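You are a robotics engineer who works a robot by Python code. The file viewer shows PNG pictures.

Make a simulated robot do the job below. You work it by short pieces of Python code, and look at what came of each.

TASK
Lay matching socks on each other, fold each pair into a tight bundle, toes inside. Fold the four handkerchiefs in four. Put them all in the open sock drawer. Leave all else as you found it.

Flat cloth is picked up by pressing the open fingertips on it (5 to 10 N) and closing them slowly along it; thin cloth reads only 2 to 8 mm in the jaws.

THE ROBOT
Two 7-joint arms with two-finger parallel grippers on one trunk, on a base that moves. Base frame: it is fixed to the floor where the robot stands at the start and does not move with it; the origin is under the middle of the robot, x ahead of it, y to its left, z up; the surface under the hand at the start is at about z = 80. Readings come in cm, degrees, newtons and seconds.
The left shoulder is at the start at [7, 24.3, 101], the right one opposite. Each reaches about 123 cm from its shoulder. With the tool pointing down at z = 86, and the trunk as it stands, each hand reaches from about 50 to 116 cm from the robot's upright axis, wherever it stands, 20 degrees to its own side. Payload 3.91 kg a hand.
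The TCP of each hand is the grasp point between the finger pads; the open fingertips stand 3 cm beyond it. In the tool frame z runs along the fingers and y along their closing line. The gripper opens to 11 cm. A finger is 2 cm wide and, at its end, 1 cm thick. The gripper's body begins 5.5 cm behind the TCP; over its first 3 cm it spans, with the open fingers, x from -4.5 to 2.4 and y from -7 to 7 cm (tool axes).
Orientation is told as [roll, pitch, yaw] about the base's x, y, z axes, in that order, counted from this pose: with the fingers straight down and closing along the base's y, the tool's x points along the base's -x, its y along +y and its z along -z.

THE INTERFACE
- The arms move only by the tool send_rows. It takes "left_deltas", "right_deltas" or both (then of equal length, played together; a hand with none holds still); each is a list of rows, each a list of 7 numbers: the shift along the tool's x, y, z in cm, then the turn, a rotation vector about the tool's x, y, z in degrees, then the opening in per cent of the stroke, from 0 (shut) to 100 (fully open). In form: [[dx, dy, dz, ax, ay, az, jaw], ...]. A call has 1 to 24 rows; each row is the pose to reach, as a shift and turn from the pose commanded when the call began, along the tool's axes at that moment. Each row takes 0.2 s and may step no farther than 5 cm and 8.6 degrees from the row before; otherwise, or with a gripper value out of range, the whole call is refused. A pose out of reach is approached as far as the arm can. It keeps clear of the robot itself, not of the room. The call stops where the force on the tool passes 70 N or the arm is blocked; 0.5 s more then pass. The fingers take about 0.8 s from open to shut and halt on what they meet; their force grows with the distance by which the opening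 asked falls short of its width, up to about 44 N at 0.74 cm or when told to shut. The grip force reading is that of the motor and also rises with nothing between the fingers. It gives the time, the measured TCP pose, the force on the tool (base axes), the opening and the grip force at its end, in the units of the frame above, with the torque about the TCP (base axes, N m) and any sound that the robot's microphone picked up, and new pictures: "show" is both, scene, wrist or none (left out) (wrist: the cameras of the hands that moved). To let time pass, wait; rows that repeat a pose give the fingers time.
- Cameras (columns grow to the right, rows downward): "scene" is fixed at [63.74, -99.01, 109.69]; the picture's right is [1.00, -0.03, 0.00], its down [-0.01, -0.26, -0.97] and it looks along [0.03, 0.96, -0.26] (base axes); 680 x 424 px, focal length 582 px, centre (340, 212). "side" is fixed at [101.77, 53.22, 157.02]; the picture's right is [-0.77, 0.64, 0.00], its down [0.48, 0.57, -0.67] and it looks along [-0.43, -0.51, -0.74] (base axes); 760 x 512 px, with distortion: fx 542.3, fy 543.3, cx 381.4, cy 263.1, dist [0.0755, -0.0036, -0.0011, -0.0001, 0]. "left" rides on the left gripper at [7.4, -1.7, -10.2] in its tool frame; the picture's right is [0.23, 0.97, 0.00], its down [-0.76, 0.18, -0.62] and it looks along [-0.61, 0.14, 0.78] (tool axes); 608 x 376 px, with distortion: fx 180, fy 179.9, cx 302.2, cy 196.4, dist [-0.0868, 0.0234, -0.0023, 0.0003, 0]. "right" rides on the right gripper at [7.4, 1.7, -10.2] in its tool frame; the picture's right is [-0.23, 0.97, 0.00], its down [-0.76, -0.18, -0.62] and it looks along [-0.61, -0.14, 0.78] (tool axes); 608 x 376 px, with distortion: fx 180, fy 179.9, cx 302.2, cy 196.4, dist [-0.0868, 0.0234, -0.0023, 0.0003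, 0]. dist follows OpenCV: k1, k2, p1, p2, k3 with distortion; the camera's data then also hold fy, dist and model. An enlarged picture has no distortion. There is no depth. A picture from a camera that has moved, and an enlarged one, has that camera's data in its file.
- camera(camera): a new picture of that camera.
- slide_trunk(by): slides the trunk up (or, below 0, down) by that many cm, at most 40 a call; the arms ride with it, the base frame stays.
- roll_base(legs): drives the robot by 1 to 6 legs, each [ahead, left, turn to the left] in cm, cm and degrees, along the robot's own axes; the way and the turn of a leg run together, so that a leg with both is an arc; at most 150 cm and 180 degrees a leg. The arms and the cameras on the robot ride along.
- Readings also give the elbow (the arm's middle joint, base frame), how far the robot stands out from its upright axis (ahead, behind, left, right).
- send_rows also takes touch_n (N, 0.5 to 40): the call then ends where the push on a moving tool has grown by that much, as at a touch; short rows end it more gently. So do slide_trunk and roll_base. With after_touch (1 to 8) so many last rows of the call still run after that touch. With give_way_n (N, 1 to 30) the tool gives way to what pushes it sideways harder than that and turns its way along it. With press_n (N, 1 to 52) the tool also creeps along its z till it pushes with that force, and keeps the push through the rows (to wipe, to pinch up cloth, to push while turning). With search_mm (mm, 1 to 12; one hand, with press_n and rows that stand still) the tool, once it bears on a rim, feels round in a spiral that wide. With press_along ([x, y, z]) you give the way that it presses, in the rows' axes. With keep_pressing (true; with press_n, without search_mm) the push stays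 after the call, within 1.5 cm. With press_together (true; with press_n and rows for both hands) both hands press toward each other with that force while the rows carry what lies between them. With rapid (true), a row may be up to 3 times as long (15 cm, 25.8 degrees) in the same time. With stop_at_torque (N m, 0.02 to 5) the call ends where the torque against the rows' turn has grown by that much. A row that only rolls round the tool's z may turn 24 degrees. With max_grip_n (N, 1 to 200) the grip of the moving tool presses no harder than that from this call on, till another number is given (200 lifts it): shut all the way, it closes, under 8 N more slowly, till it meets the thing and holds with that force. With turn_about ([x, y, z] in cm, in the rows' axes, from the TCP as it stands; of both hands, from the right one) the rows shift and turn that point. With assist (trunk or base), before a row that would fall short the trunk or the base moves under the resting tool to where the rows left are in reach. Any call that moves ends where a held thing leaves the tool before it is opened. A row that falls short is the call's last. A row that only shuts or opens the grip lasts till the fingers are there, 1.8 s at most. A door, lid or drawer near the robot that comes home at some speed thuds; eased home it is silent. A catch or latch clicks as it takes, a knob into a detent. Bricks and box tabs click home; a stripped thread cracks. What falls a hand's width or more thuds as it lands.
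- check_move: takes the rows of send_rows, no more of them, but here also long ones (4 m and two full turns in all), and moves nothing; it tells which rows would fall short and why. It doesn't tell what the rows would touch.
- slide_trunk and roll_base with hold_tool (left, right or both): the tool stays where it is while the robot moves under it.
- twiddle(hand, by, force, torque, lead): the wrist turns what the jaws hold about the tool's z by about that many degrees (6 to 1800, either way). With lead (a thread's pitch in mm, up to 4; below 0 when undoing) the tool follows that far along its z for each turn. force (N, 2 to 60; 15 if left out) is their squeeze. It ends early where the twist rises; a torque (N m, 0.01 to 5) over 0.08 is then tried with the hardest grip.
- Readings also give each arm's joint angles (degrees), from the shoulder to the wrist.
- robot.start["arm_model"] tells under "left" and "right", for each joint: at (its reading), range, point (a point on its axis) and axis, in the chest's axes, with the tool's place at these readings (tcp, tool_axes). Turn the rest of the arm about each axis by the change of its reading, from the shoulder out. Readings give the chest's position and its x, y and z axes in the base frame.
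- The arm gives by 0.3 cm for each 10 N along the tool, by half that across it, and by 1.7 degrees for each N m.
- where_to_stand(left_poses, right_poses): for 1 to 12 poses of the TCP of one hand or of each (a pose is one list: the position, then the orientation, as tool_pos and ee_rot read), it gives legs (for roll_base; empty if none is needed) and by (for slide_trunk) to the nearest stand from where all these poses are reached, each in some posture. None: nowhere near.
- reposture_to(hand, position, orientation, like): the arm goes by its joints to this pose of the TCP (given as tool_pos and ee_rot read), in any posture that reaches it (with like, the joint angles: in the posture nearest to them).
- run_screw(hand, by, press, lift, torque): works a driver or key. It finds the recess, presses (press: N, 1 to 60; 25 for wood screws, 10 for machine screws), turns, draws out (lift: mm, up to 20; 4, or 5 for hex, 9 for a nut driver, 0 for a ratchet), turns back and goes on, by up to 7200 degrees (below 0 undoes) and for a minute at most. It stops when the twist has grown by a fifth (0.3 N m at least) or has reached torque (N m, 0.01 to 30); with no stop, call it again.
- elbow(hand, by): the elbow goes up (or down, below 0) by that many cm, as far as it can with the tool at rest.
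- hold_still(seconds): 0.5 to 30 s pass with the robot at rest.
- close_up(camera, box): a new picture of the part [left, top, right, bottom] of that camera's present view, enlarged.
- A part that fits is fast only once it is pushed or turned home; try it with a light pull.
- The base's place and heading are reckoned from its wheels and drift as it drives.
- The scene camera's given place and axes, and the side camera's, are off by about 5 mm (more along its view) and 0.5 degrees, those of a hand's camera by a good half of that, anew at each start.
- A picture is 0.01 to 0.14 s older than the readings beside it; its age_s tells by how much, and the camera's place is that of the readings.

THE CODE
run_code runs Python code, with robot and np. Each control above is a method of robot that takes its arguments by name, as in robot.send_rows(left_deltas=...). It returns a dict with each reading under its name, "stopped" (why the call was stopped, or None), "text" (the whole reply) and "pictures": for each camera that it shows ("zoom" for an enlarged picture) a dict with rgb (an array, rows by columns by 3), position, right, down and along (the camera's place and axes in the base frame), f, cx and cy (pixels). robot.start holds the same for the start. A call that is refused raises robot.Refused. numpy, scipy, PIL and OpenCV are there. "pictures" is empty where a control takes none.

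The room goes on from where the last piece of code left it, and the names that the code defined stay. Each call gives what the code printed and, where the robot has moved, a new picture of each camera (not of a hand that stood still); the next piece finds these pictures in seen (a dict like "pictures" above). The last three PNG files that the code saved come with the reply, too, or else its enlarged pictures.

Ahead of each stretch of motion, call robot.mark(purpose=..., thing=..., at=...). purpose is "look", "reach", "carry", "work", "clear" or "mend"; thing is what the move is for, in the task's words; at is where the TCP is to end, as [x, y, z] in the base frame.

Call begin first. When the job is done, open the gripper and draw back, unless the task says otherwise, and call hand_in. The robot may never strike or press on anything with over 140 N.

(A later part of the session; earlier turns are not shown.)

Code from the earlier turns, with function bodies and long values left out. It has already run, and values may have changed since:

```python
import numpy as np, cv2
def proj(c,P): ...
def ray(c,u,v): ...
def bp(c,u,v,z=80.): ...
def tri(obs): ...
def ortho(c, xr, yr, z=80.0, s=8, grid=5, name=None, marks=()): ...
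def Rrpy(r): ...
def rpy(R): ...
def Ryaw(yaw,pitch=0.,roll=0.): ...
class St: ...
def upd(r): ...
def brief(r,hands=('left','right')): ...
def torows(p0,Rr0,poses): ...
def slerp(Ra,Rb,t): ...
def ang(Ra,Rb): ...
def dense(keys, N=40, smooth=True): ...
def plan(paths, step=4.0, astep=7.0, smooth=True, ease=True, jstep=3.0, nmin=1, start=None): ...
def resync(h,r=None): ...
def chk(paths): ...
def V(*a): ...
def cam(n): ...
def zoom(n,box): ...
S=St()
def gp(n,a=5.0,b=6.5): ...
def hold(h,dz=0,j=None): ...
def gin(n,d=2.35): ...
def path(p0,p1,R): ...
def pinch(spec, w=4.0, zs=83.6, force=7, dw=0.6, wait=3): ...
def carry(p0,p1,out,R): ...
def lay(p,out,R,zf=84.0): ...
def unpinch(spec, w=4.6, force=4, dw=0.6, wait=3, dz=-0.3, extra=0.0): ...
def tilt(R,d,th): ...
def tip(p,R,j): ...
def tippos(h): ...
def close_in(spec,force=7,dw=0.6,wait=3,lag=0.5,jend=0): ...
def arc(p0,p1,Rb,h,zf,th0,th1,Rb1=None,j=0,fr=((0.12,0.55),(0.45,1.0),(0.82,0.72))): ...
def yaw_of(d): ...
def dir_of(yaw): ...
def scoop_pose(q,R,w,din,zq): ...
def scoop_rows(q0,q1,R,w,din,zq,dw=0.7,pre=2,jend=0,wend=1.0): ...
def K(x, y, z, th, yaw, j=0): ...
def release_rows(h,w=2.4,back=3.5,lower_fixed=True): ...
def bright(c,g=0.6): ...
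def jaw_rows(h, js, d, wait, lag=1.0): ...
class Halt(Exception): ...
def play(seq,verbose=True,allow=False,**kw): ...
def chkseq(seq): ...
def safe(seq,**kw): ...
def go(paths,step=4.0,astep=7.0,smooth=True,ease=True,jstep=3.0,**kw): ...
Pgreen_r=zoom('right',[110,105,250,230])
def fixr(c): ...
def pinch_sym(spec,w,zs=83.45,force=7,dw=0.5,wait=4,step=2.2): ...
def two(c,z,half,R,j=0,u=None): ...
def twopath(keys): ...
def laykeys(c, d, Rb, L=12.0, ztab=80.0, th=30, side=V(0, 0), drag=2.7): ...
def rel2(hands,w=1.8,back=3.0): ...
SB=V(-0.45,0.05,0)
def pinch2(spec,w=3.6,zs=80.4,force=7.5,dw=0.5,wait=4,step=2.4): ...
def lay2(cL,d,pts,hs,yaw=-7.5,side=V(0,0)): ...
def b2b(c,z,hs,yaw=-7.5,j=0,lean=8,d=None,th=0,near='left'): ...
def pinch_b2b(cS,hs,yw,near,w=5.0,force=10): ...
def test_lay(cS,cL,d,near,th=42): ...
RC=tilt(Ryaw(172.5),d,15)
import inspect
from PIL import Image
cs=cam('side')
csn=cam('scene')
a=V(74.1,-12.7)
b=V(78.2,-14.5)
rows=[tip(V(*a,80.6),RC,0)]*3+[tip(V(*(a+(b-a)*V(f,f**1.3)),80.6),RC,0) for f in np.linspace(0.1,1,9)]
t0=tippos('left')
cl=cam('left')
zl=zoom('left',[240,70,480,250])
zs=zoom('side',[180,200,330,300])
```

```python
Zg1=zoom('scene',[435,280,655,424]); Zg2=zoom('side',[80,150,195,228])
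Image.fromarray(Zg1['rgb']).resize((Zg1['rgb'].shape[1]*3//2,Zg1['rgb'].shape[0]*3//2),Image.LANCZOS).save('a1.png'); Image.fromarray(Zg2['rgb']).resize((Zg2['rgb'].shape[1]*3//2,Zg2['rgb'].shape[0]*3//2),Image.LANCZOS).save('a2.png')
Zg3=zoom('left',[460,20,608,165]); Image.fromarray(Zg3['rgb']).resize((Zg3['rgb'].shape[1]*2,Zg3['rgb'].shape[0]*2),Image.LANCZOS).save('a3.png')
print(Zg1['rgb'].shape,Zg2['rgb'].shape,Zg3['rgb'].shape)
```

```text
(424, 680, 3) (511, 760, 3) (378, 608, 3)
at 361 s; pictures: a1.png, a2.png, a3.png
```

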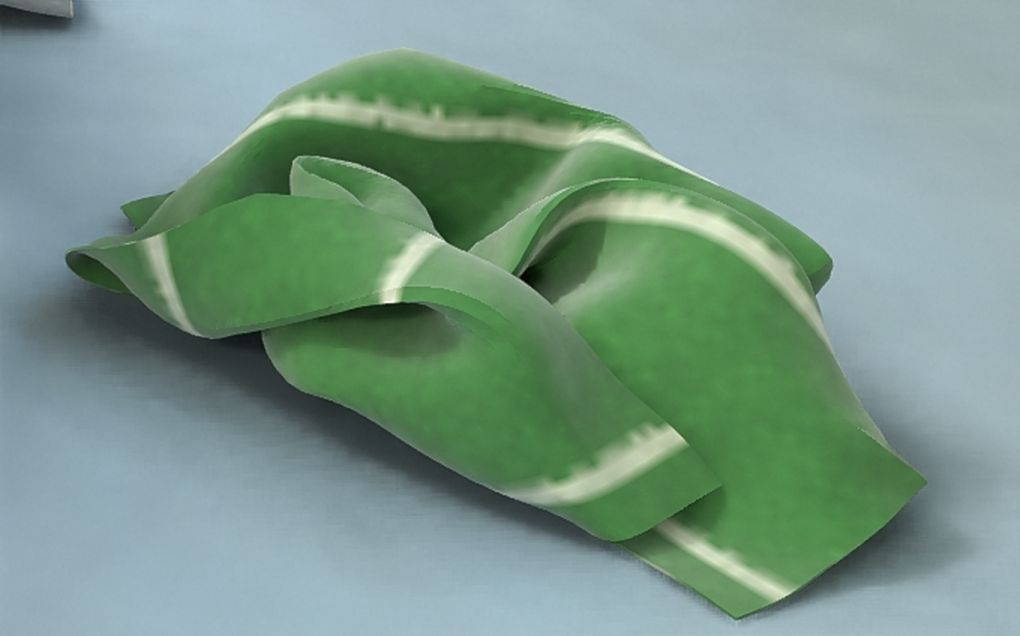

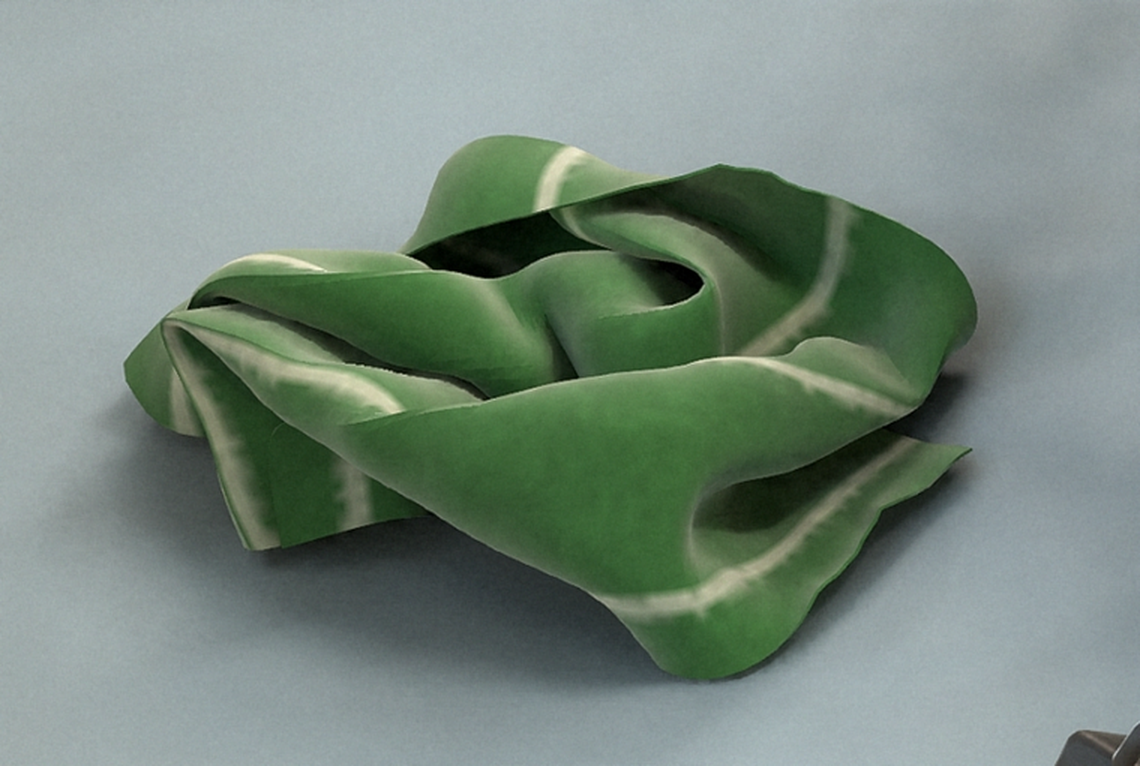

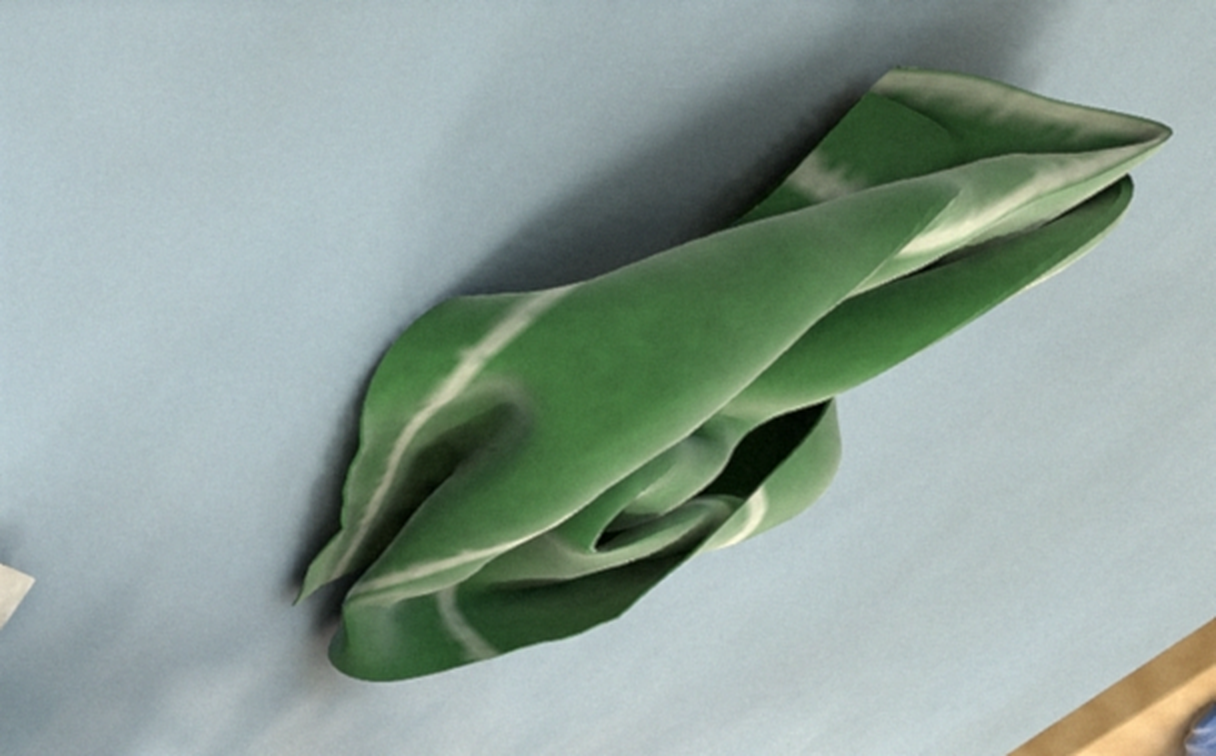

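```python
print(tri([(Zg1,122/1.5,207/1.5),(Zg2,970/1.5,452/1.5),(Zg3,296/2,603/2)]))
print(tri([(Zg2,970/1.5,452/1.5),(Zg3,296/2,603/2)]))
print('fold pt',tri([(Zg1,927/1.5,482/1.5),(Zg2,124/1.5,370/1.5)]))
print('s2',tri([(Zg1,430/1.5,232/1.5),(Zg2,545/1.5,210/1.5)]))
for z in (80.1,81,82): print(z,'C2',bp(Zg1,738/1.5,618/1.5,z),'C3',bp(Zg1,720/1.5,485/1.5,z))
print(type(Pgreen_r), Pgreen_r.keys() if isinstance(Pgreen_r,dict) else None)
print(Pgreen_r['position'])
Image.fromarray(Pgreen_r['rgb']).resize((1216,752),Image.LANCZOS).save('a1.png')
```

```text
(array([ 77.97786493, -40.65814976,  80.62179162]), [array([-5.6,  0.9]), array([4.6, 6.6]), array([ 8.6, -2.2])])
(array([ 77.22408031, -43.38835177,  78.72601568]), [array([ 3.6, -1.7]), array([ 1.4, -2. ])])
fold pt (array([ 91.03975653, -54.47881947,  81.33343309]), [array([-4. ,  0.5]), array([-3.8, -0.2])])
s2 (array([ 82.57728448, -49.49604066,  84.38491715]), [array([-1.9,  0. ]), array([-1.9,  0.2])])
80.1 C2 [ 86.35187745 -57.01422535  80.1       ] C3 [ 88.02732084 -52.51731244  80.1       ]
81 C2 [ 85.6641218  -58.29155544  81.        ] C3 [ 87.28860544 -53.93141919  81.        ]
82 C2 [ 84.89994886 -59.71081109  82.        ] C3 [ 86.46781055 -55.50264892  82.        ]
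<class 'dict'> dict_keys(['position', 'right', 'down', 'along', 'f', 'cx', 'cy', 'age_s', 'rgb'])
[ 76.93 -18.88 108.38]
at 361 s; pictures: a1.png
```

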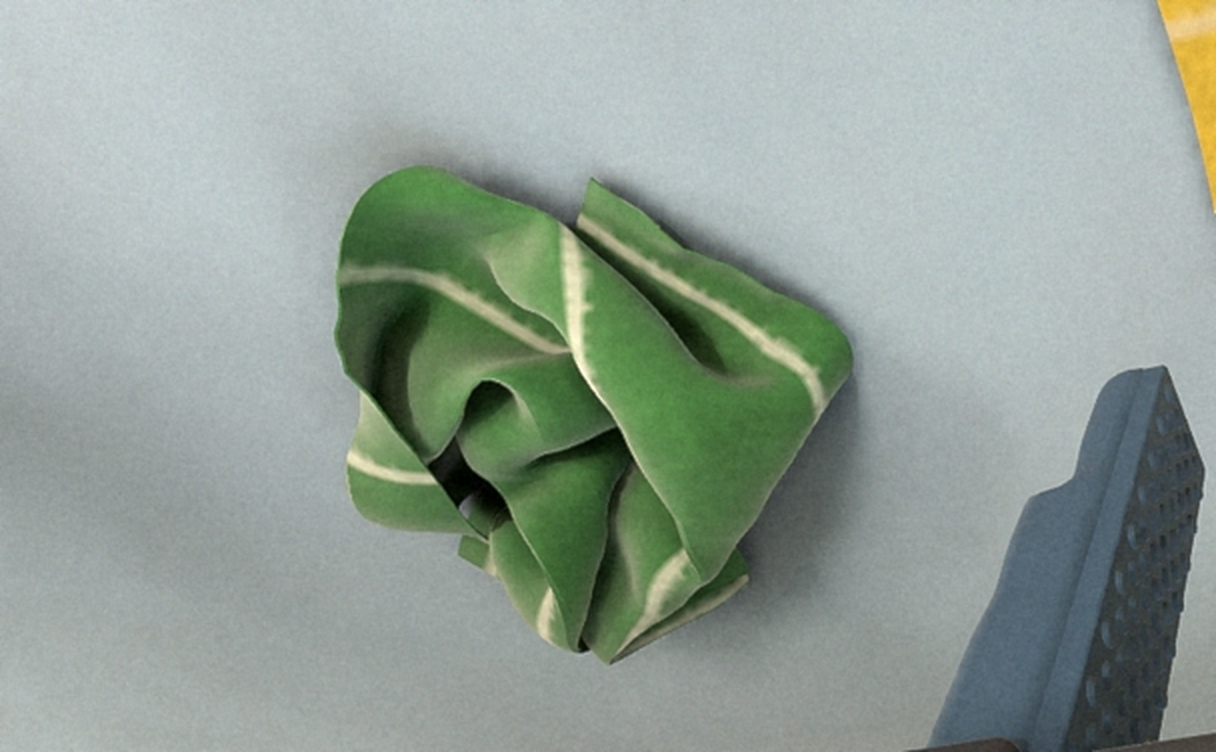

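```python
g=fixr(Pgreen_r)
print(g['position'],Pgreen_r['position'])
print(tri([(g,593/2,178/2),(Zg3,296/2,603/2),(Zg1,122/1.5,207/1.5)]))
print(tri([(g,593/2,178/2),(Zg2,970/1.5,452/1.5),(Zg1,122/1.5,207/1.5)]))
for z in (80.1,80.6,81.1):
    print(z,bp(g,593/2,178/2,z),bp(Zg3,296/2,603/2,z),bp(Zg2,970/1.5,452/1.5,z)+SB,bp(Zg1,122/1.5,207/1.5,z))
print('C2?',tri([(g,458/2,553/2),(Zg1,738/1.5,618/1.5)]), tri([(g,458/2,553/2),(Zg1,720/1.5,485/1.5)]))
ortho(g,(70,100),(-64,-34),z=80.6,s=24,grid=2,name='a1.png');
```

```text
[ 77.04943 -18.60478 108.37847] [ 76.93 -18.88 108.38]
(array([ 77.75133125, -40.8691068 ,  80.58987274]), [array([9. , 3.4]), array([7.8, 1.2]), array([-10.4,   4.3])])
(array([ 77.82080404, -41.017824  ,  80.76461695]), [array([6.2, 6.7]), array([ 2.8, -4.5]), array([-7.5,  1.8])])
80.1 [ 77.42198582 -41.57066085  80.1       ] [ 77.64136583 -40.97361751  80.1       ] [ 77.32802307 -41.64492108  80.1       ] [ 78.46340323 -39.53889449  80.1       ]
80.6 [ 77.41539855 -41.16459431  80.6       ] [ 77.83927395 -40.09292121  80.6       ] [ 77.48397716 -41.02794941  80.6       ] [ 78.21461305 -40.54381347  80.6       ]
81.1 [ 77.40881128 -40.75852777  81.1       ] [ 78.03718207 -39.21222492  81.1       ] [ 77.63993125 -40.41097775  81.1       ] [ 77.96582286 -41.54873246  81.1       ]
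C2? (array([ 85.7517524 , -57.40146958,  80.22706243]), [array([2. , 5.3]), array([-14.3,   4.7])]) (array([ 85.67262284, -55.59792175,  81.77076743]), [array([ 3.9, 10.8]), array([-26.5,   9.2])])
at 361 s; pictures: a1.png
```

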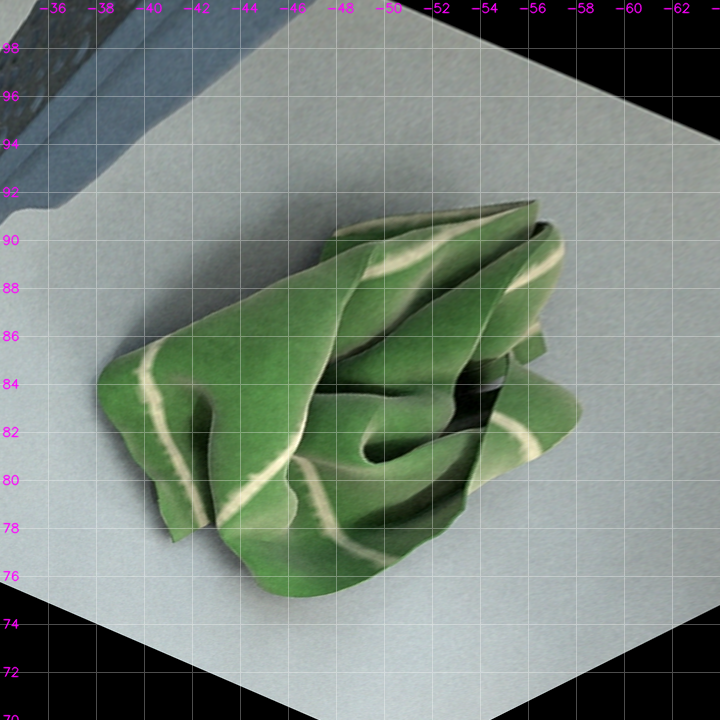

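```python
o,kb=rel2(['right'],w=1.8,back=3.5)
robot.mark(purpose='clear',thing='white handkerchief',at=list(np.round(kb['right'][0],1)))
play(o,verbose=False)
C1=V(77.6,-41.0); es=dir_of(23); et=dir_of(-67)
RG=Ryaw(-67)
cg=C1+1.5*es+0.7*et
RL=Ryaw(172.5)
Rm=tilt(Ryaw(-30),V(0,1),22)
robot.mark(purpose='reach',thing='green handkerchief',at=[*np.round(cg,1),83.2])
go({'right':[kb['right'],tip(V(71.5,-32.5,88),Rm,2.8),tip(V(*(cg-1.5*et),87),RG,3.6)],
    'left':[tip(V(77,-8,89.5),RC,0),tip(V(76,10,96),RL,2),tip(V(76,27,96),RL,4)]},step=4.5,astep=8)
cr=fixr(cam('right'))
zr=fixr(zoom('right',[200,40,420,200]))
Image.fromarray(zr['rgb']).resize((1216,756),Image.LANCZOS).save('a1.png')
ortho(cr,(70,94),(-54,-30),z=80.5,s=30,grid=2,name='a2.png');
zs=zoom('side',[160,200,330,300]); Image.fromarray(zs['rgb']).save('a3.png')
```

```text
t=365.0 stop=None
  R p=[76.41, -39.85, 89.96] rot=[-0.7, -0.1, -66.8] F=[0.4, 0.4, -0.3] w=3.67 g=0.0
  L p=[76.07, 26.98, 99.02] rot=[-0.1, 0.2, 172.5] F=[-0.1, -0.6, 0.2] w=4.09 g=0.1
  left joints allow a turn about the tool's z of: [30.0, -320.0] | right joints allow a turn about the tool's z of: [240.0, -100.0]
at 365 s; pictures: scene, right, left, side, a1.png, a2.png, a3.png
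```

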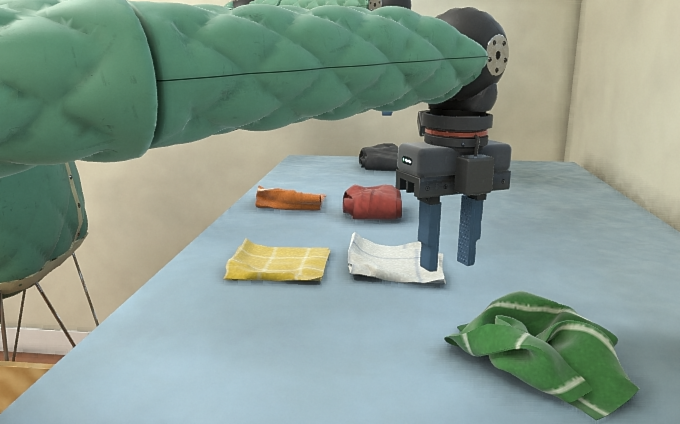

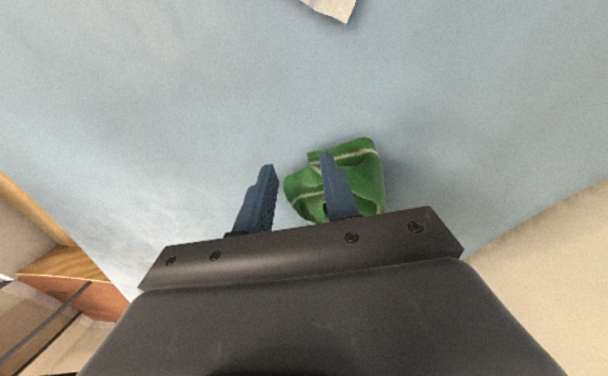

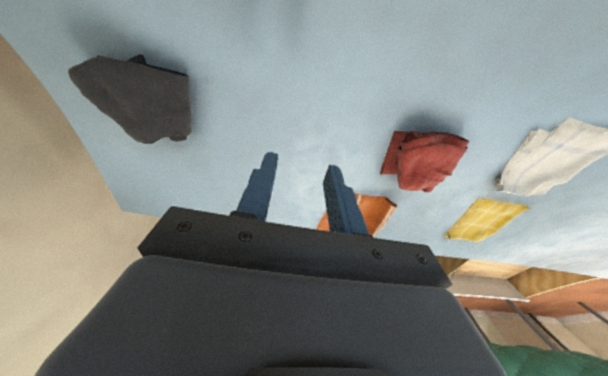

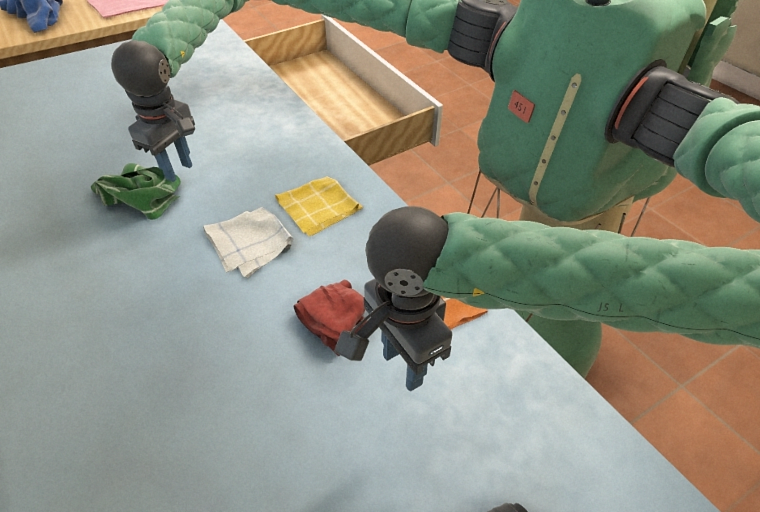

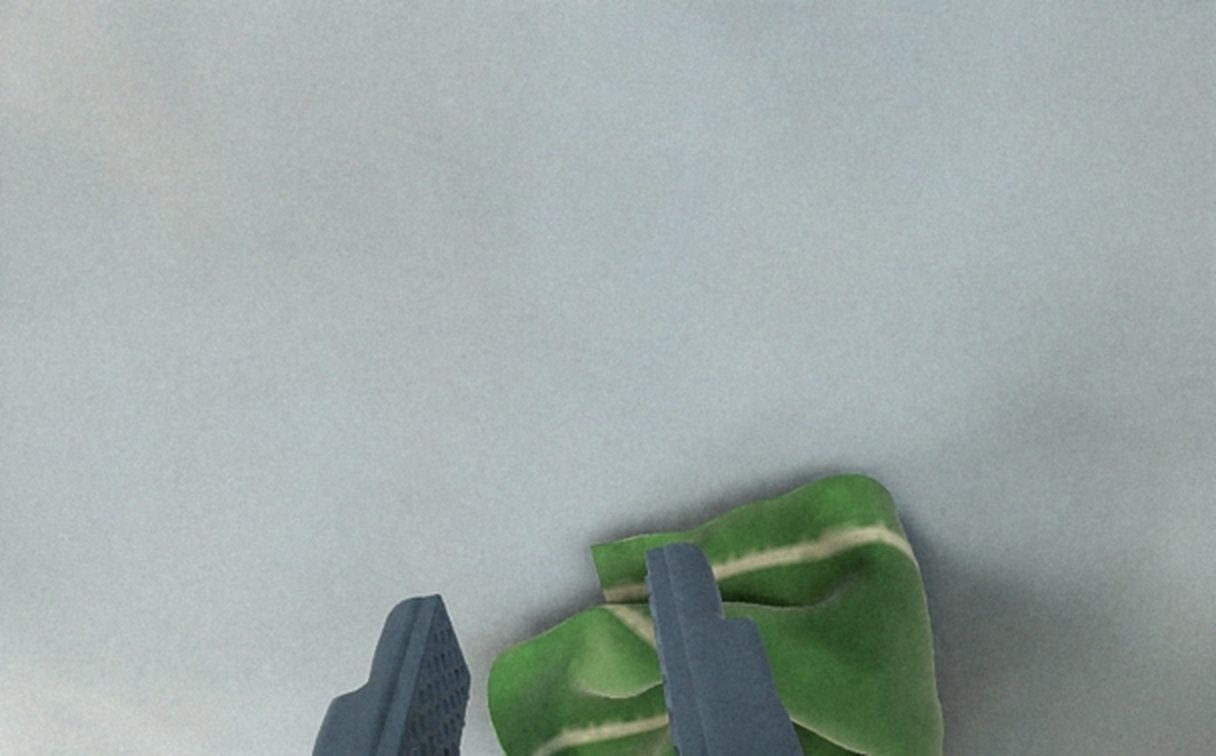

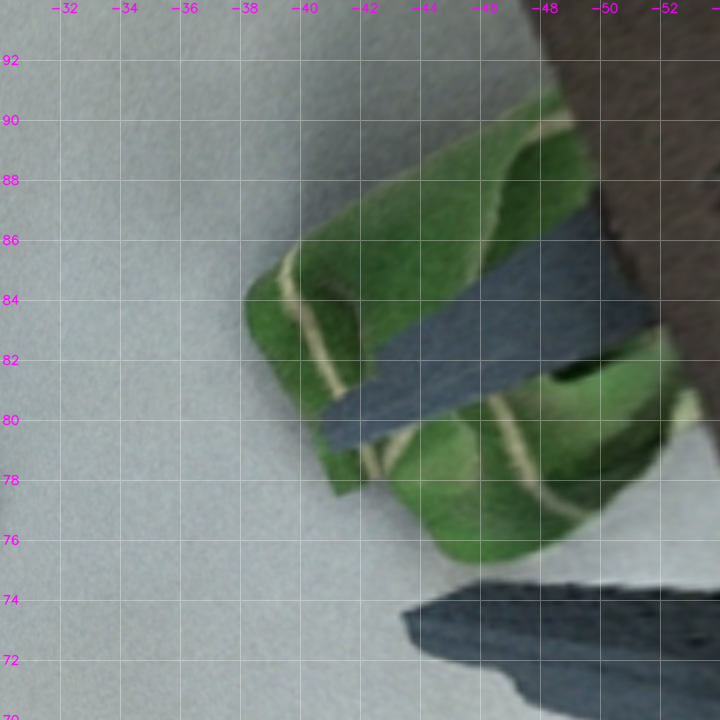

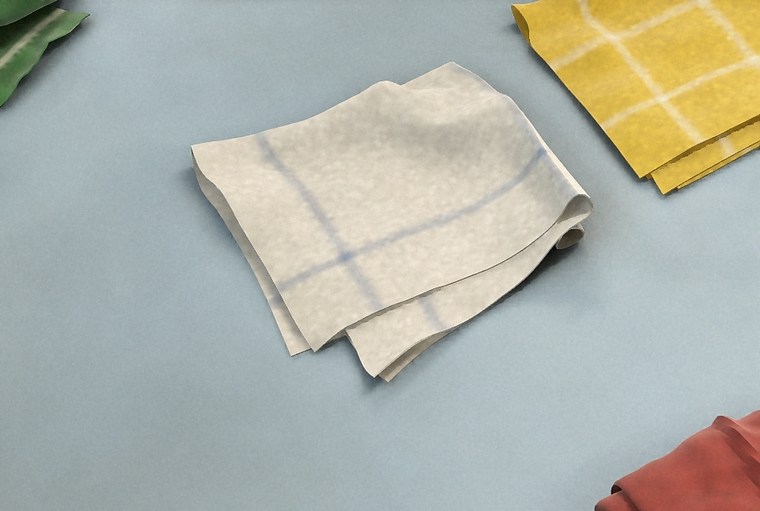

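```python
Zr1=zr
Zs=dict(Zg2); Zs['position']=np.asarray(Zg2['position'])+SB
print('C1',tri([(Zr1,591/2,546/2),(g,593/2,178/2),(Zg1,122/1.5,207/1.5)]))
print('C1',tri([(Zr1,591/2,546/2),(Zs,970/1.5,452/1.5),(Zg3,296/2,603/2)]))
print('oh',tri([(Zr1,612/2,604/2),(g,563/2,225/2),(Zs,912/1.5,410/1.5),(Zg3,348/2,603/2)]))
print('oh',tri([(Zr1,612/2,604/2),(Zg3,348/2,603/2)]))
def st(p): 
    q=np.asarray(p)[:2]-V(77.6,-41.1); return np.round([q@V(.91,.41),q@V(.41,-.91),p[2]],2)
for px in [(591,546),(640,535),(690,533),(740,508),(800,488)]:
    print('edge',st(bp(Zr1,px[0]/2,px[1]/2,80.4)))
for z in (81.5,82,82.5,83):
    print(z,[st(bp(Zr1,px[0]/2,px[1]/2,z)) for px in [(605,603),(725,603),(790,608)]],[st(bp(Zg3,px[0]/2,px[1]/2,z)) for px in [(345,600),(400,530),(450,485)]])
```

```text
C1 (array([ 77.64455203, -41.11150615,  80.83514188]), [array([3.4, 0.4]), array([1.6, 4.9]), array([-11.5,   1.3])])
C1 (array([ 77.46991847, -41.53850687,  79.96861704]), [array([-1.5,  0. ]), array([-1.4,  6.5]), array([2.4, 1.7])])
oh (array([ 78.02868161, -42.67860618,  80.79122546]), [array([-5.8, -1.8]), array([ 2.3, -1.4]), array([-1.6,  4.7]), array([ 8.8, -1.8])])
oh (array([ 78.09022816, -42.65666631,  80.61719486]), [array([-4.7, -3.5]), array([ 6.4, -3.9])])
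edge [-0.18  0.17 80.4 ]
edge [ 1.15  0.17 80.4 ]
edge [ 2.44  0.44 80.4 ]
edge [3.80e+00 7.00e-02 8.04e+01]
edge [ 5.33 -0.09 80.4 ]
81.5 [array([-0.09,  1.33, 81.5 ]), array([ 3.  ,  2.09, 81.5 ]), array([ 4.65,  2.66, 81.5 ])] [array([ 0.89, -0.3 , 81.5 ]), array([ 2.71,  0.53, 81.5 ]), array([ 3.56,  1.55, 81.5 ])]
82 [array([-4.00e-02,  1.06e+00,  8.20e+01]), array([ 2.96,  1.8 , 82.  ]), array([ 4.57,  2.35, 82.  ])] [array([ 1.45, -1.07, 82.  ]), array([ 3.22, -0.27, 82.  ]), array([ 4.05,  0.73, 82.  ])]
82.5 [array([1.00e-02, 7.80e-01, 8.25e+01]), array([ 2.93,  1.5 , 82.5 ]), array([ 4.49,  2.04, 82.5 ])] [array([ 2.01, -1.84, 82.5 ]), array([ 3.73, -1.06, 82.5 ]), array([ 4.53, -0.1 , 82.5 ])]
83 [array([6.0e-02, 5.1e-01, 8.3e+01]), array([ 2.9 ,  1.21, 83.  ]), array([ 4.42,  1.73, 83.  ])] [array([ 2.57, -2.62, 83.  ]), array([ 4.24, -1.86, 83.  ]), array([ 5.02, -0.92, 83.  ])]
at 365 s; pictures: none, as the robot has not moved
```

```python
es=V(.92,.39); et=V(.39,-.92); C1=V(77.6,-41.1)
cg=C1+1.55*es+0.4*et
robot.mark(purpose='reach',thing='green handkerchief',at=[*np.round(cg,1),83.2])
go({'right':[tip(V(*(cg-0.5*et),83.5),RG,3.7),tip(V(*cg,81.2),RG,3.7),tip(V(*cg,80.3),RG,3.7)]},step=2.4,verbose=False)
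js=list(np.arange(3.2,1.19,-0.5))+[0,0]
r=play({'right':jaw_rows('right',js,V(0,0),4)},press_n=7.5)
zr=fixr(zoom('right',[240,110,380,220])); Image.fromarray(zr['rgb']).save('a1.png')
zs=zoom('side',[80,150,215,240]); Image.fromarray(zs['rgb']).save('a2.png')
```

```text
t=373.7 stop=None
  R p=[79.23, -40.81, 83.12] rot=[-0.5, -0.1, -66.6] F=[-0.3, 0.5, 6.2] w=0.22 g=6.7
  right joints allow a turn about the tool's z of: [240.0, -90.0]
at 374 s; pictures: scene, right, side, a1.png, a2.png
```

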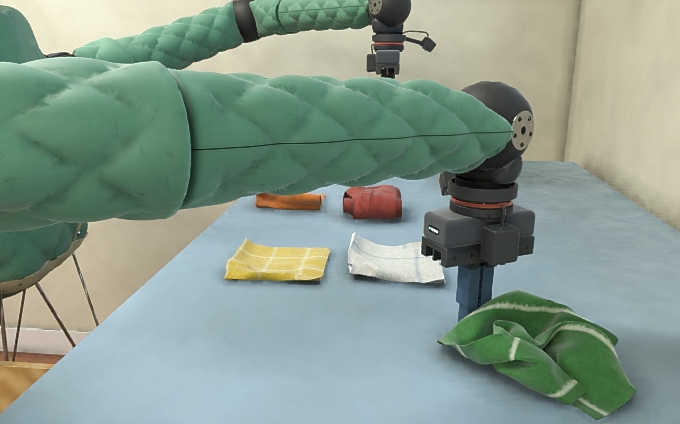

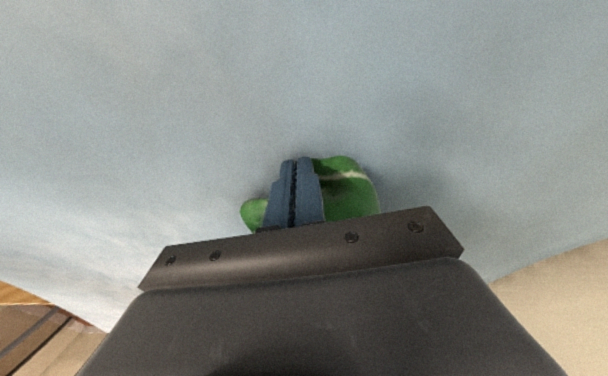

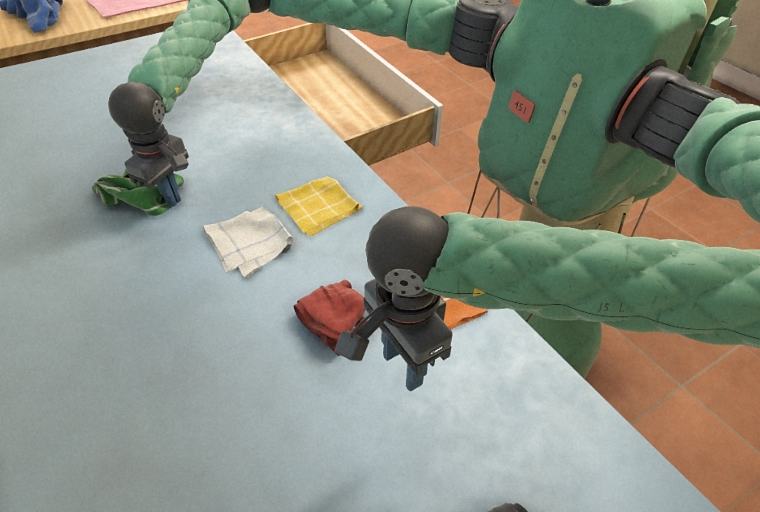

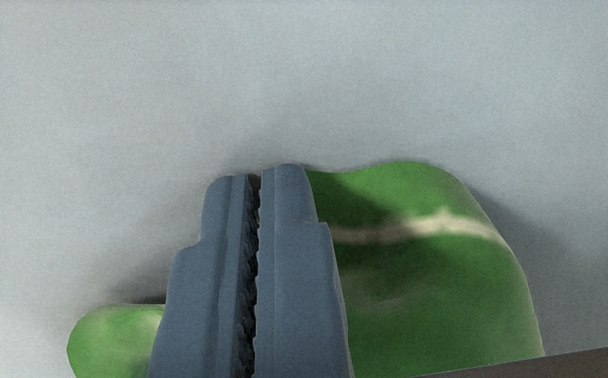

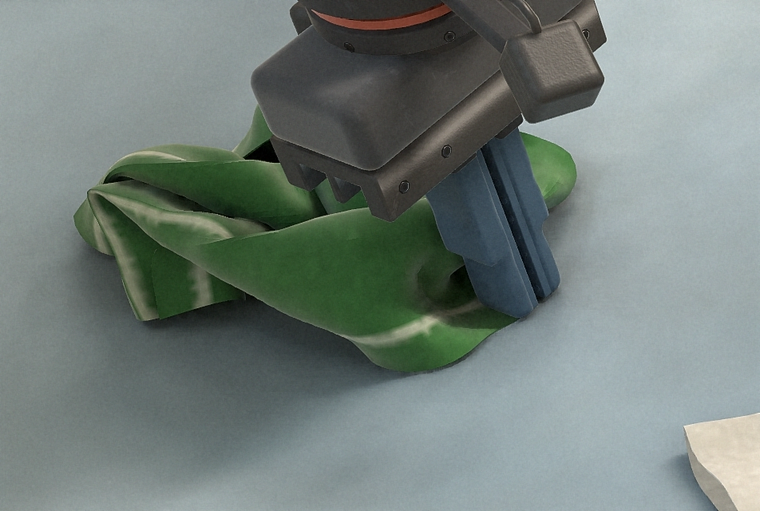

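```python
robot.mark(purpose='carry',thing='green handkerchief',at=[88,-5,125])
go({'right':[tip(V(80,-41.5,85),RG,0),tip(V(84,-44,100),Ryaw(-55),0),tip(V(88,-37,117),Ryaw(-35),0),tip(V(88,-20,122),Ryaw(-18),0),tip(V(88,-5,122),Ryaw(-7.5),0)]},step=4.5,astep=8)
robot.hold_still(seconds=0.5)
print(S.w['right'])
def box(c,P,du,dv):
    u,v=proj(c,P); H,W=c['rgb'].shape[:2]
    return [int(max(0,u-du)),int(max(0,v-dv)),int(min(W,u+du)),int(min(H,v+dv))]
cs=cam('side'); csn=cam('scene')
Zs=zoom('side',box(cs,V(88,-5,104),190,130)); Image.fromarray(Zs['rgb']).save('a1.png')
Zc=zoom('scene',box(csn,V(88,-5,103),215,135)); Image.fromarray(Zc['rgb']).save('a2.png')
```

```text
t=377.8 stop=None
  R p=[88.15, -4.92, 124.88] rot=[-0.2, -0.1, -7.7] F=[0.1, 0.7, -0.3] w=0.22 g=6.6
  right joints allow a turn about the tool's z of: [310.0, -40.0]
0.22
at 380 s; pictures: scene, right, side, a1.png, a2.png
```

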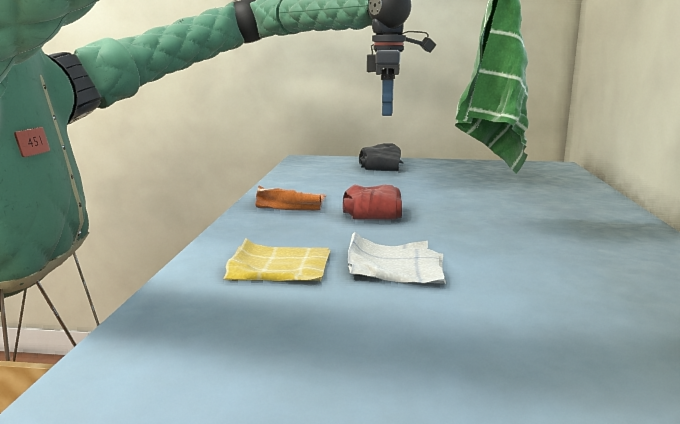

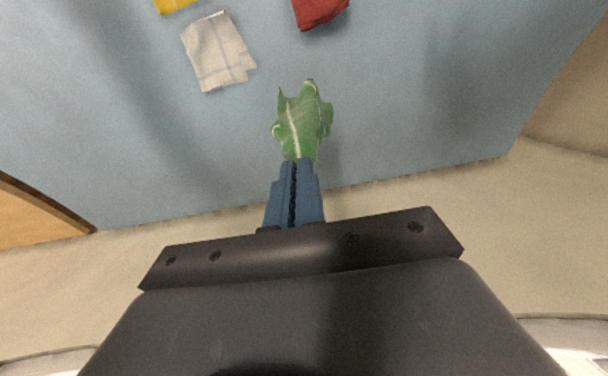

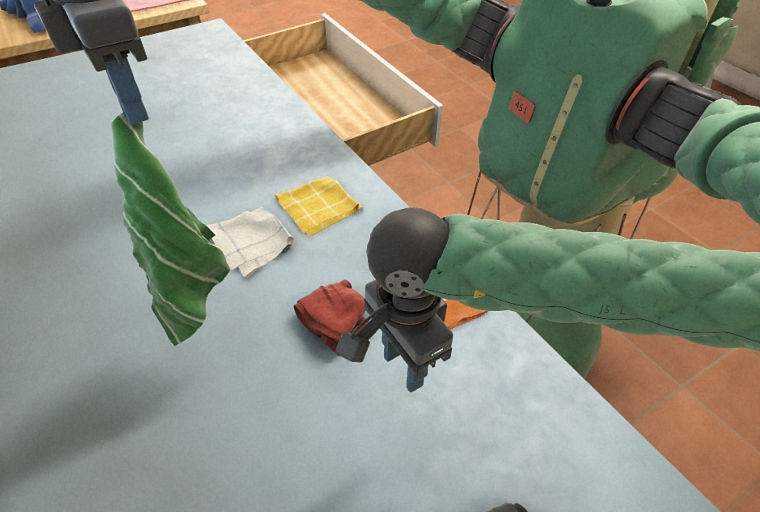

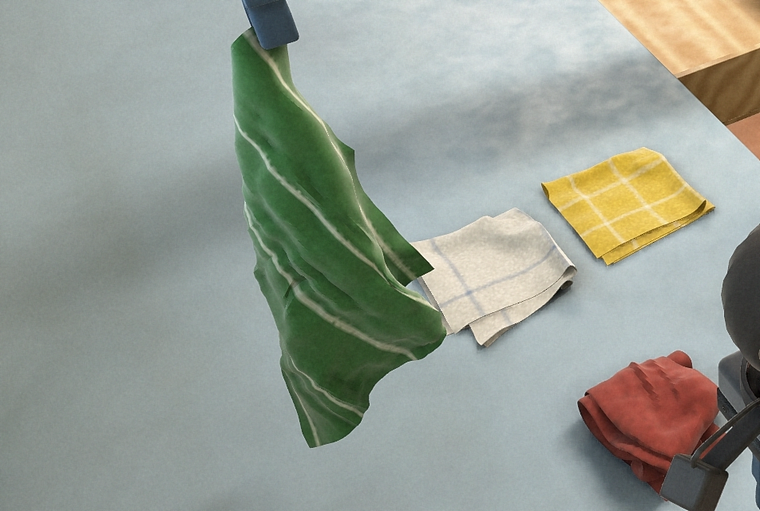

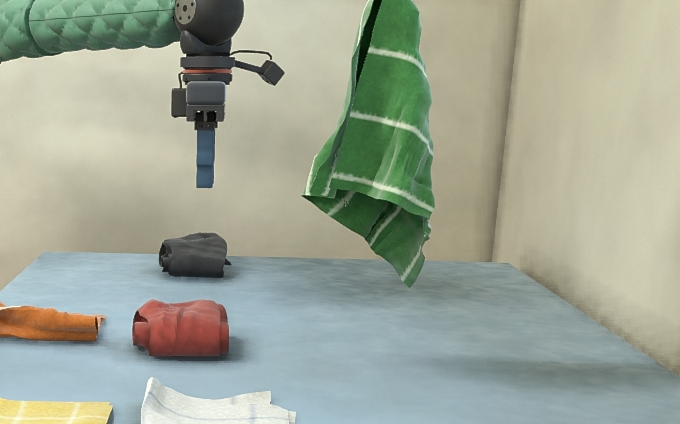

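```python
Zc=zoom('scene',[425,70,565,180]); Image.fromarray(Zc['rgb']).resize((1020,636),Image.LANCZOS).save('a1.png')
Zr=fixr(zoom('right',[235,70,375,170])); Image.fromarray(Zr['rgb']).resize((1216,756),Image.LANCZOS).save('a2.png')
Zs=zoom('side',[120,190,290,310]); Image.fromarray(Zs['rgb']).save('a3.png')
Zs['position']=np.asarray(Zs['position'])+SB
print(Zc['rgb'].shape,Zr['rgb'].shape)
```

```text
(424, 680, 3) (378, 608, 3)
at 382 s; pictures: a1.png, a2.png, a3.png
```

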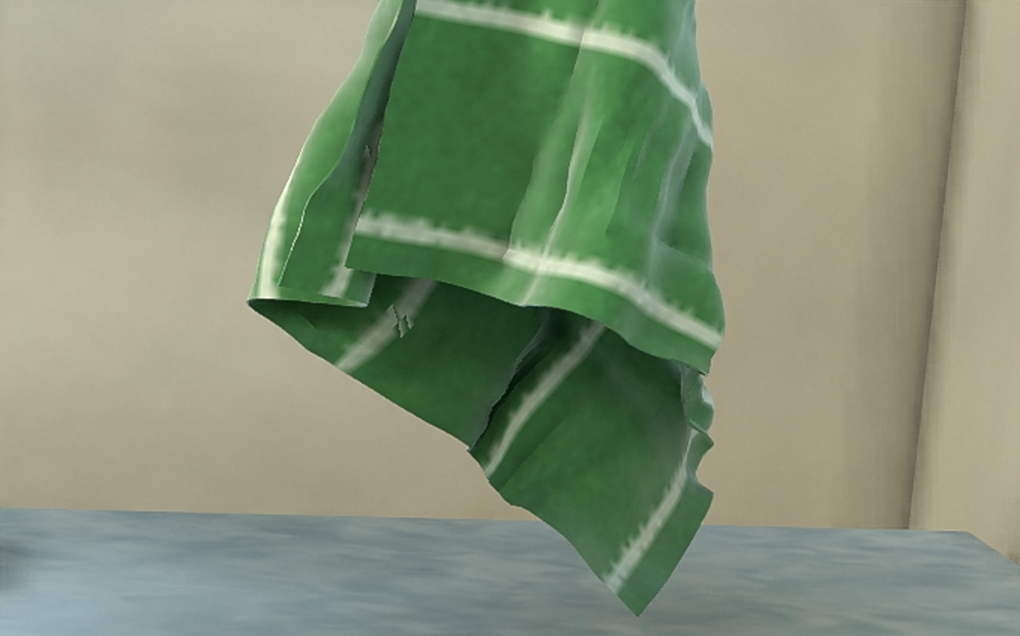

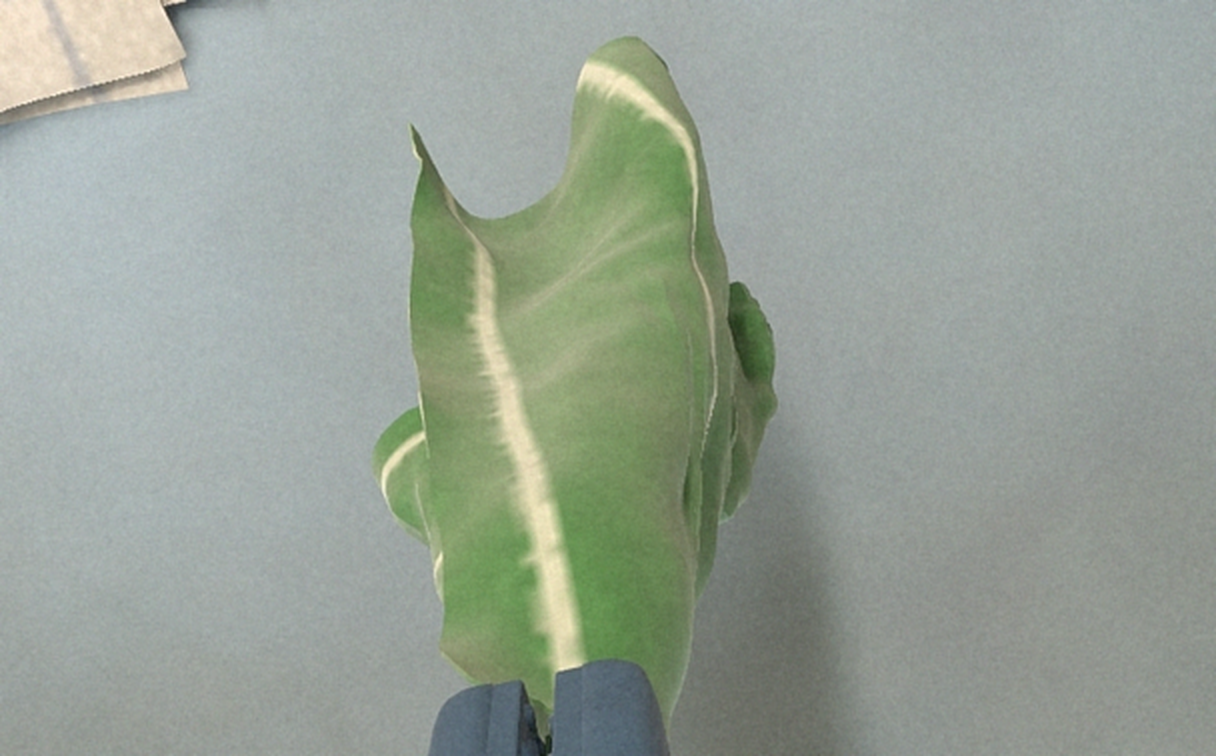

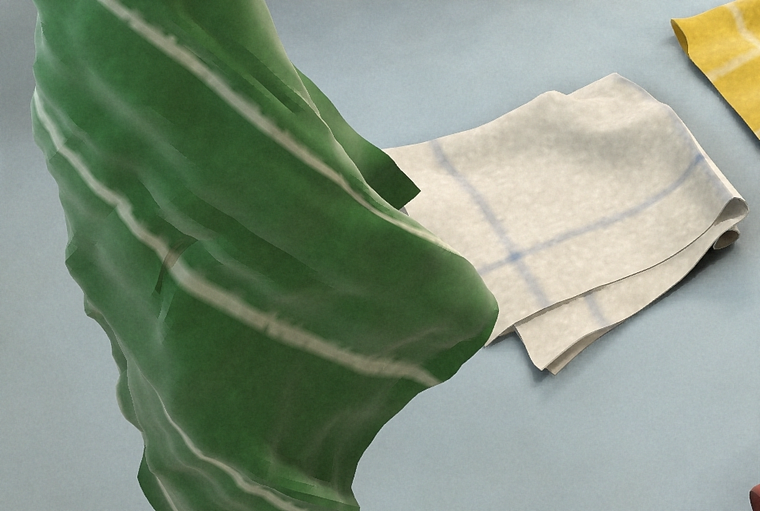

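```python
robot.hold_still(seconds=2)
Zc=zoom('scene',[425,70,565,180]); Zr=fixr(zoom('right',[235,70,375,170])); Zs=zoom('side',[120,190,290,310]); Zc2=zoom('scene',[425,70,565,180])
Image.fromarray(Zc['rgb']).resize((1020,636),Image.LANCZOS).save('a1.png')
Image.fromarray(Zr['rgb']).resize((1216,756),Image.LANCZOS).save('a2.png')
Image.fromarray(Zs['rgb']).save('a3.png')
Zs['position']=np.asarray(Zs['position'])+SB
print(np.mean(np.abs(Zc['rgb'].astype(int)-Zc2['rgb'].astype(int)).max(2)>40))
```

```text
0.0
at 384 s; pictures: scene, side, a1.png, a2.png, a3.png
```

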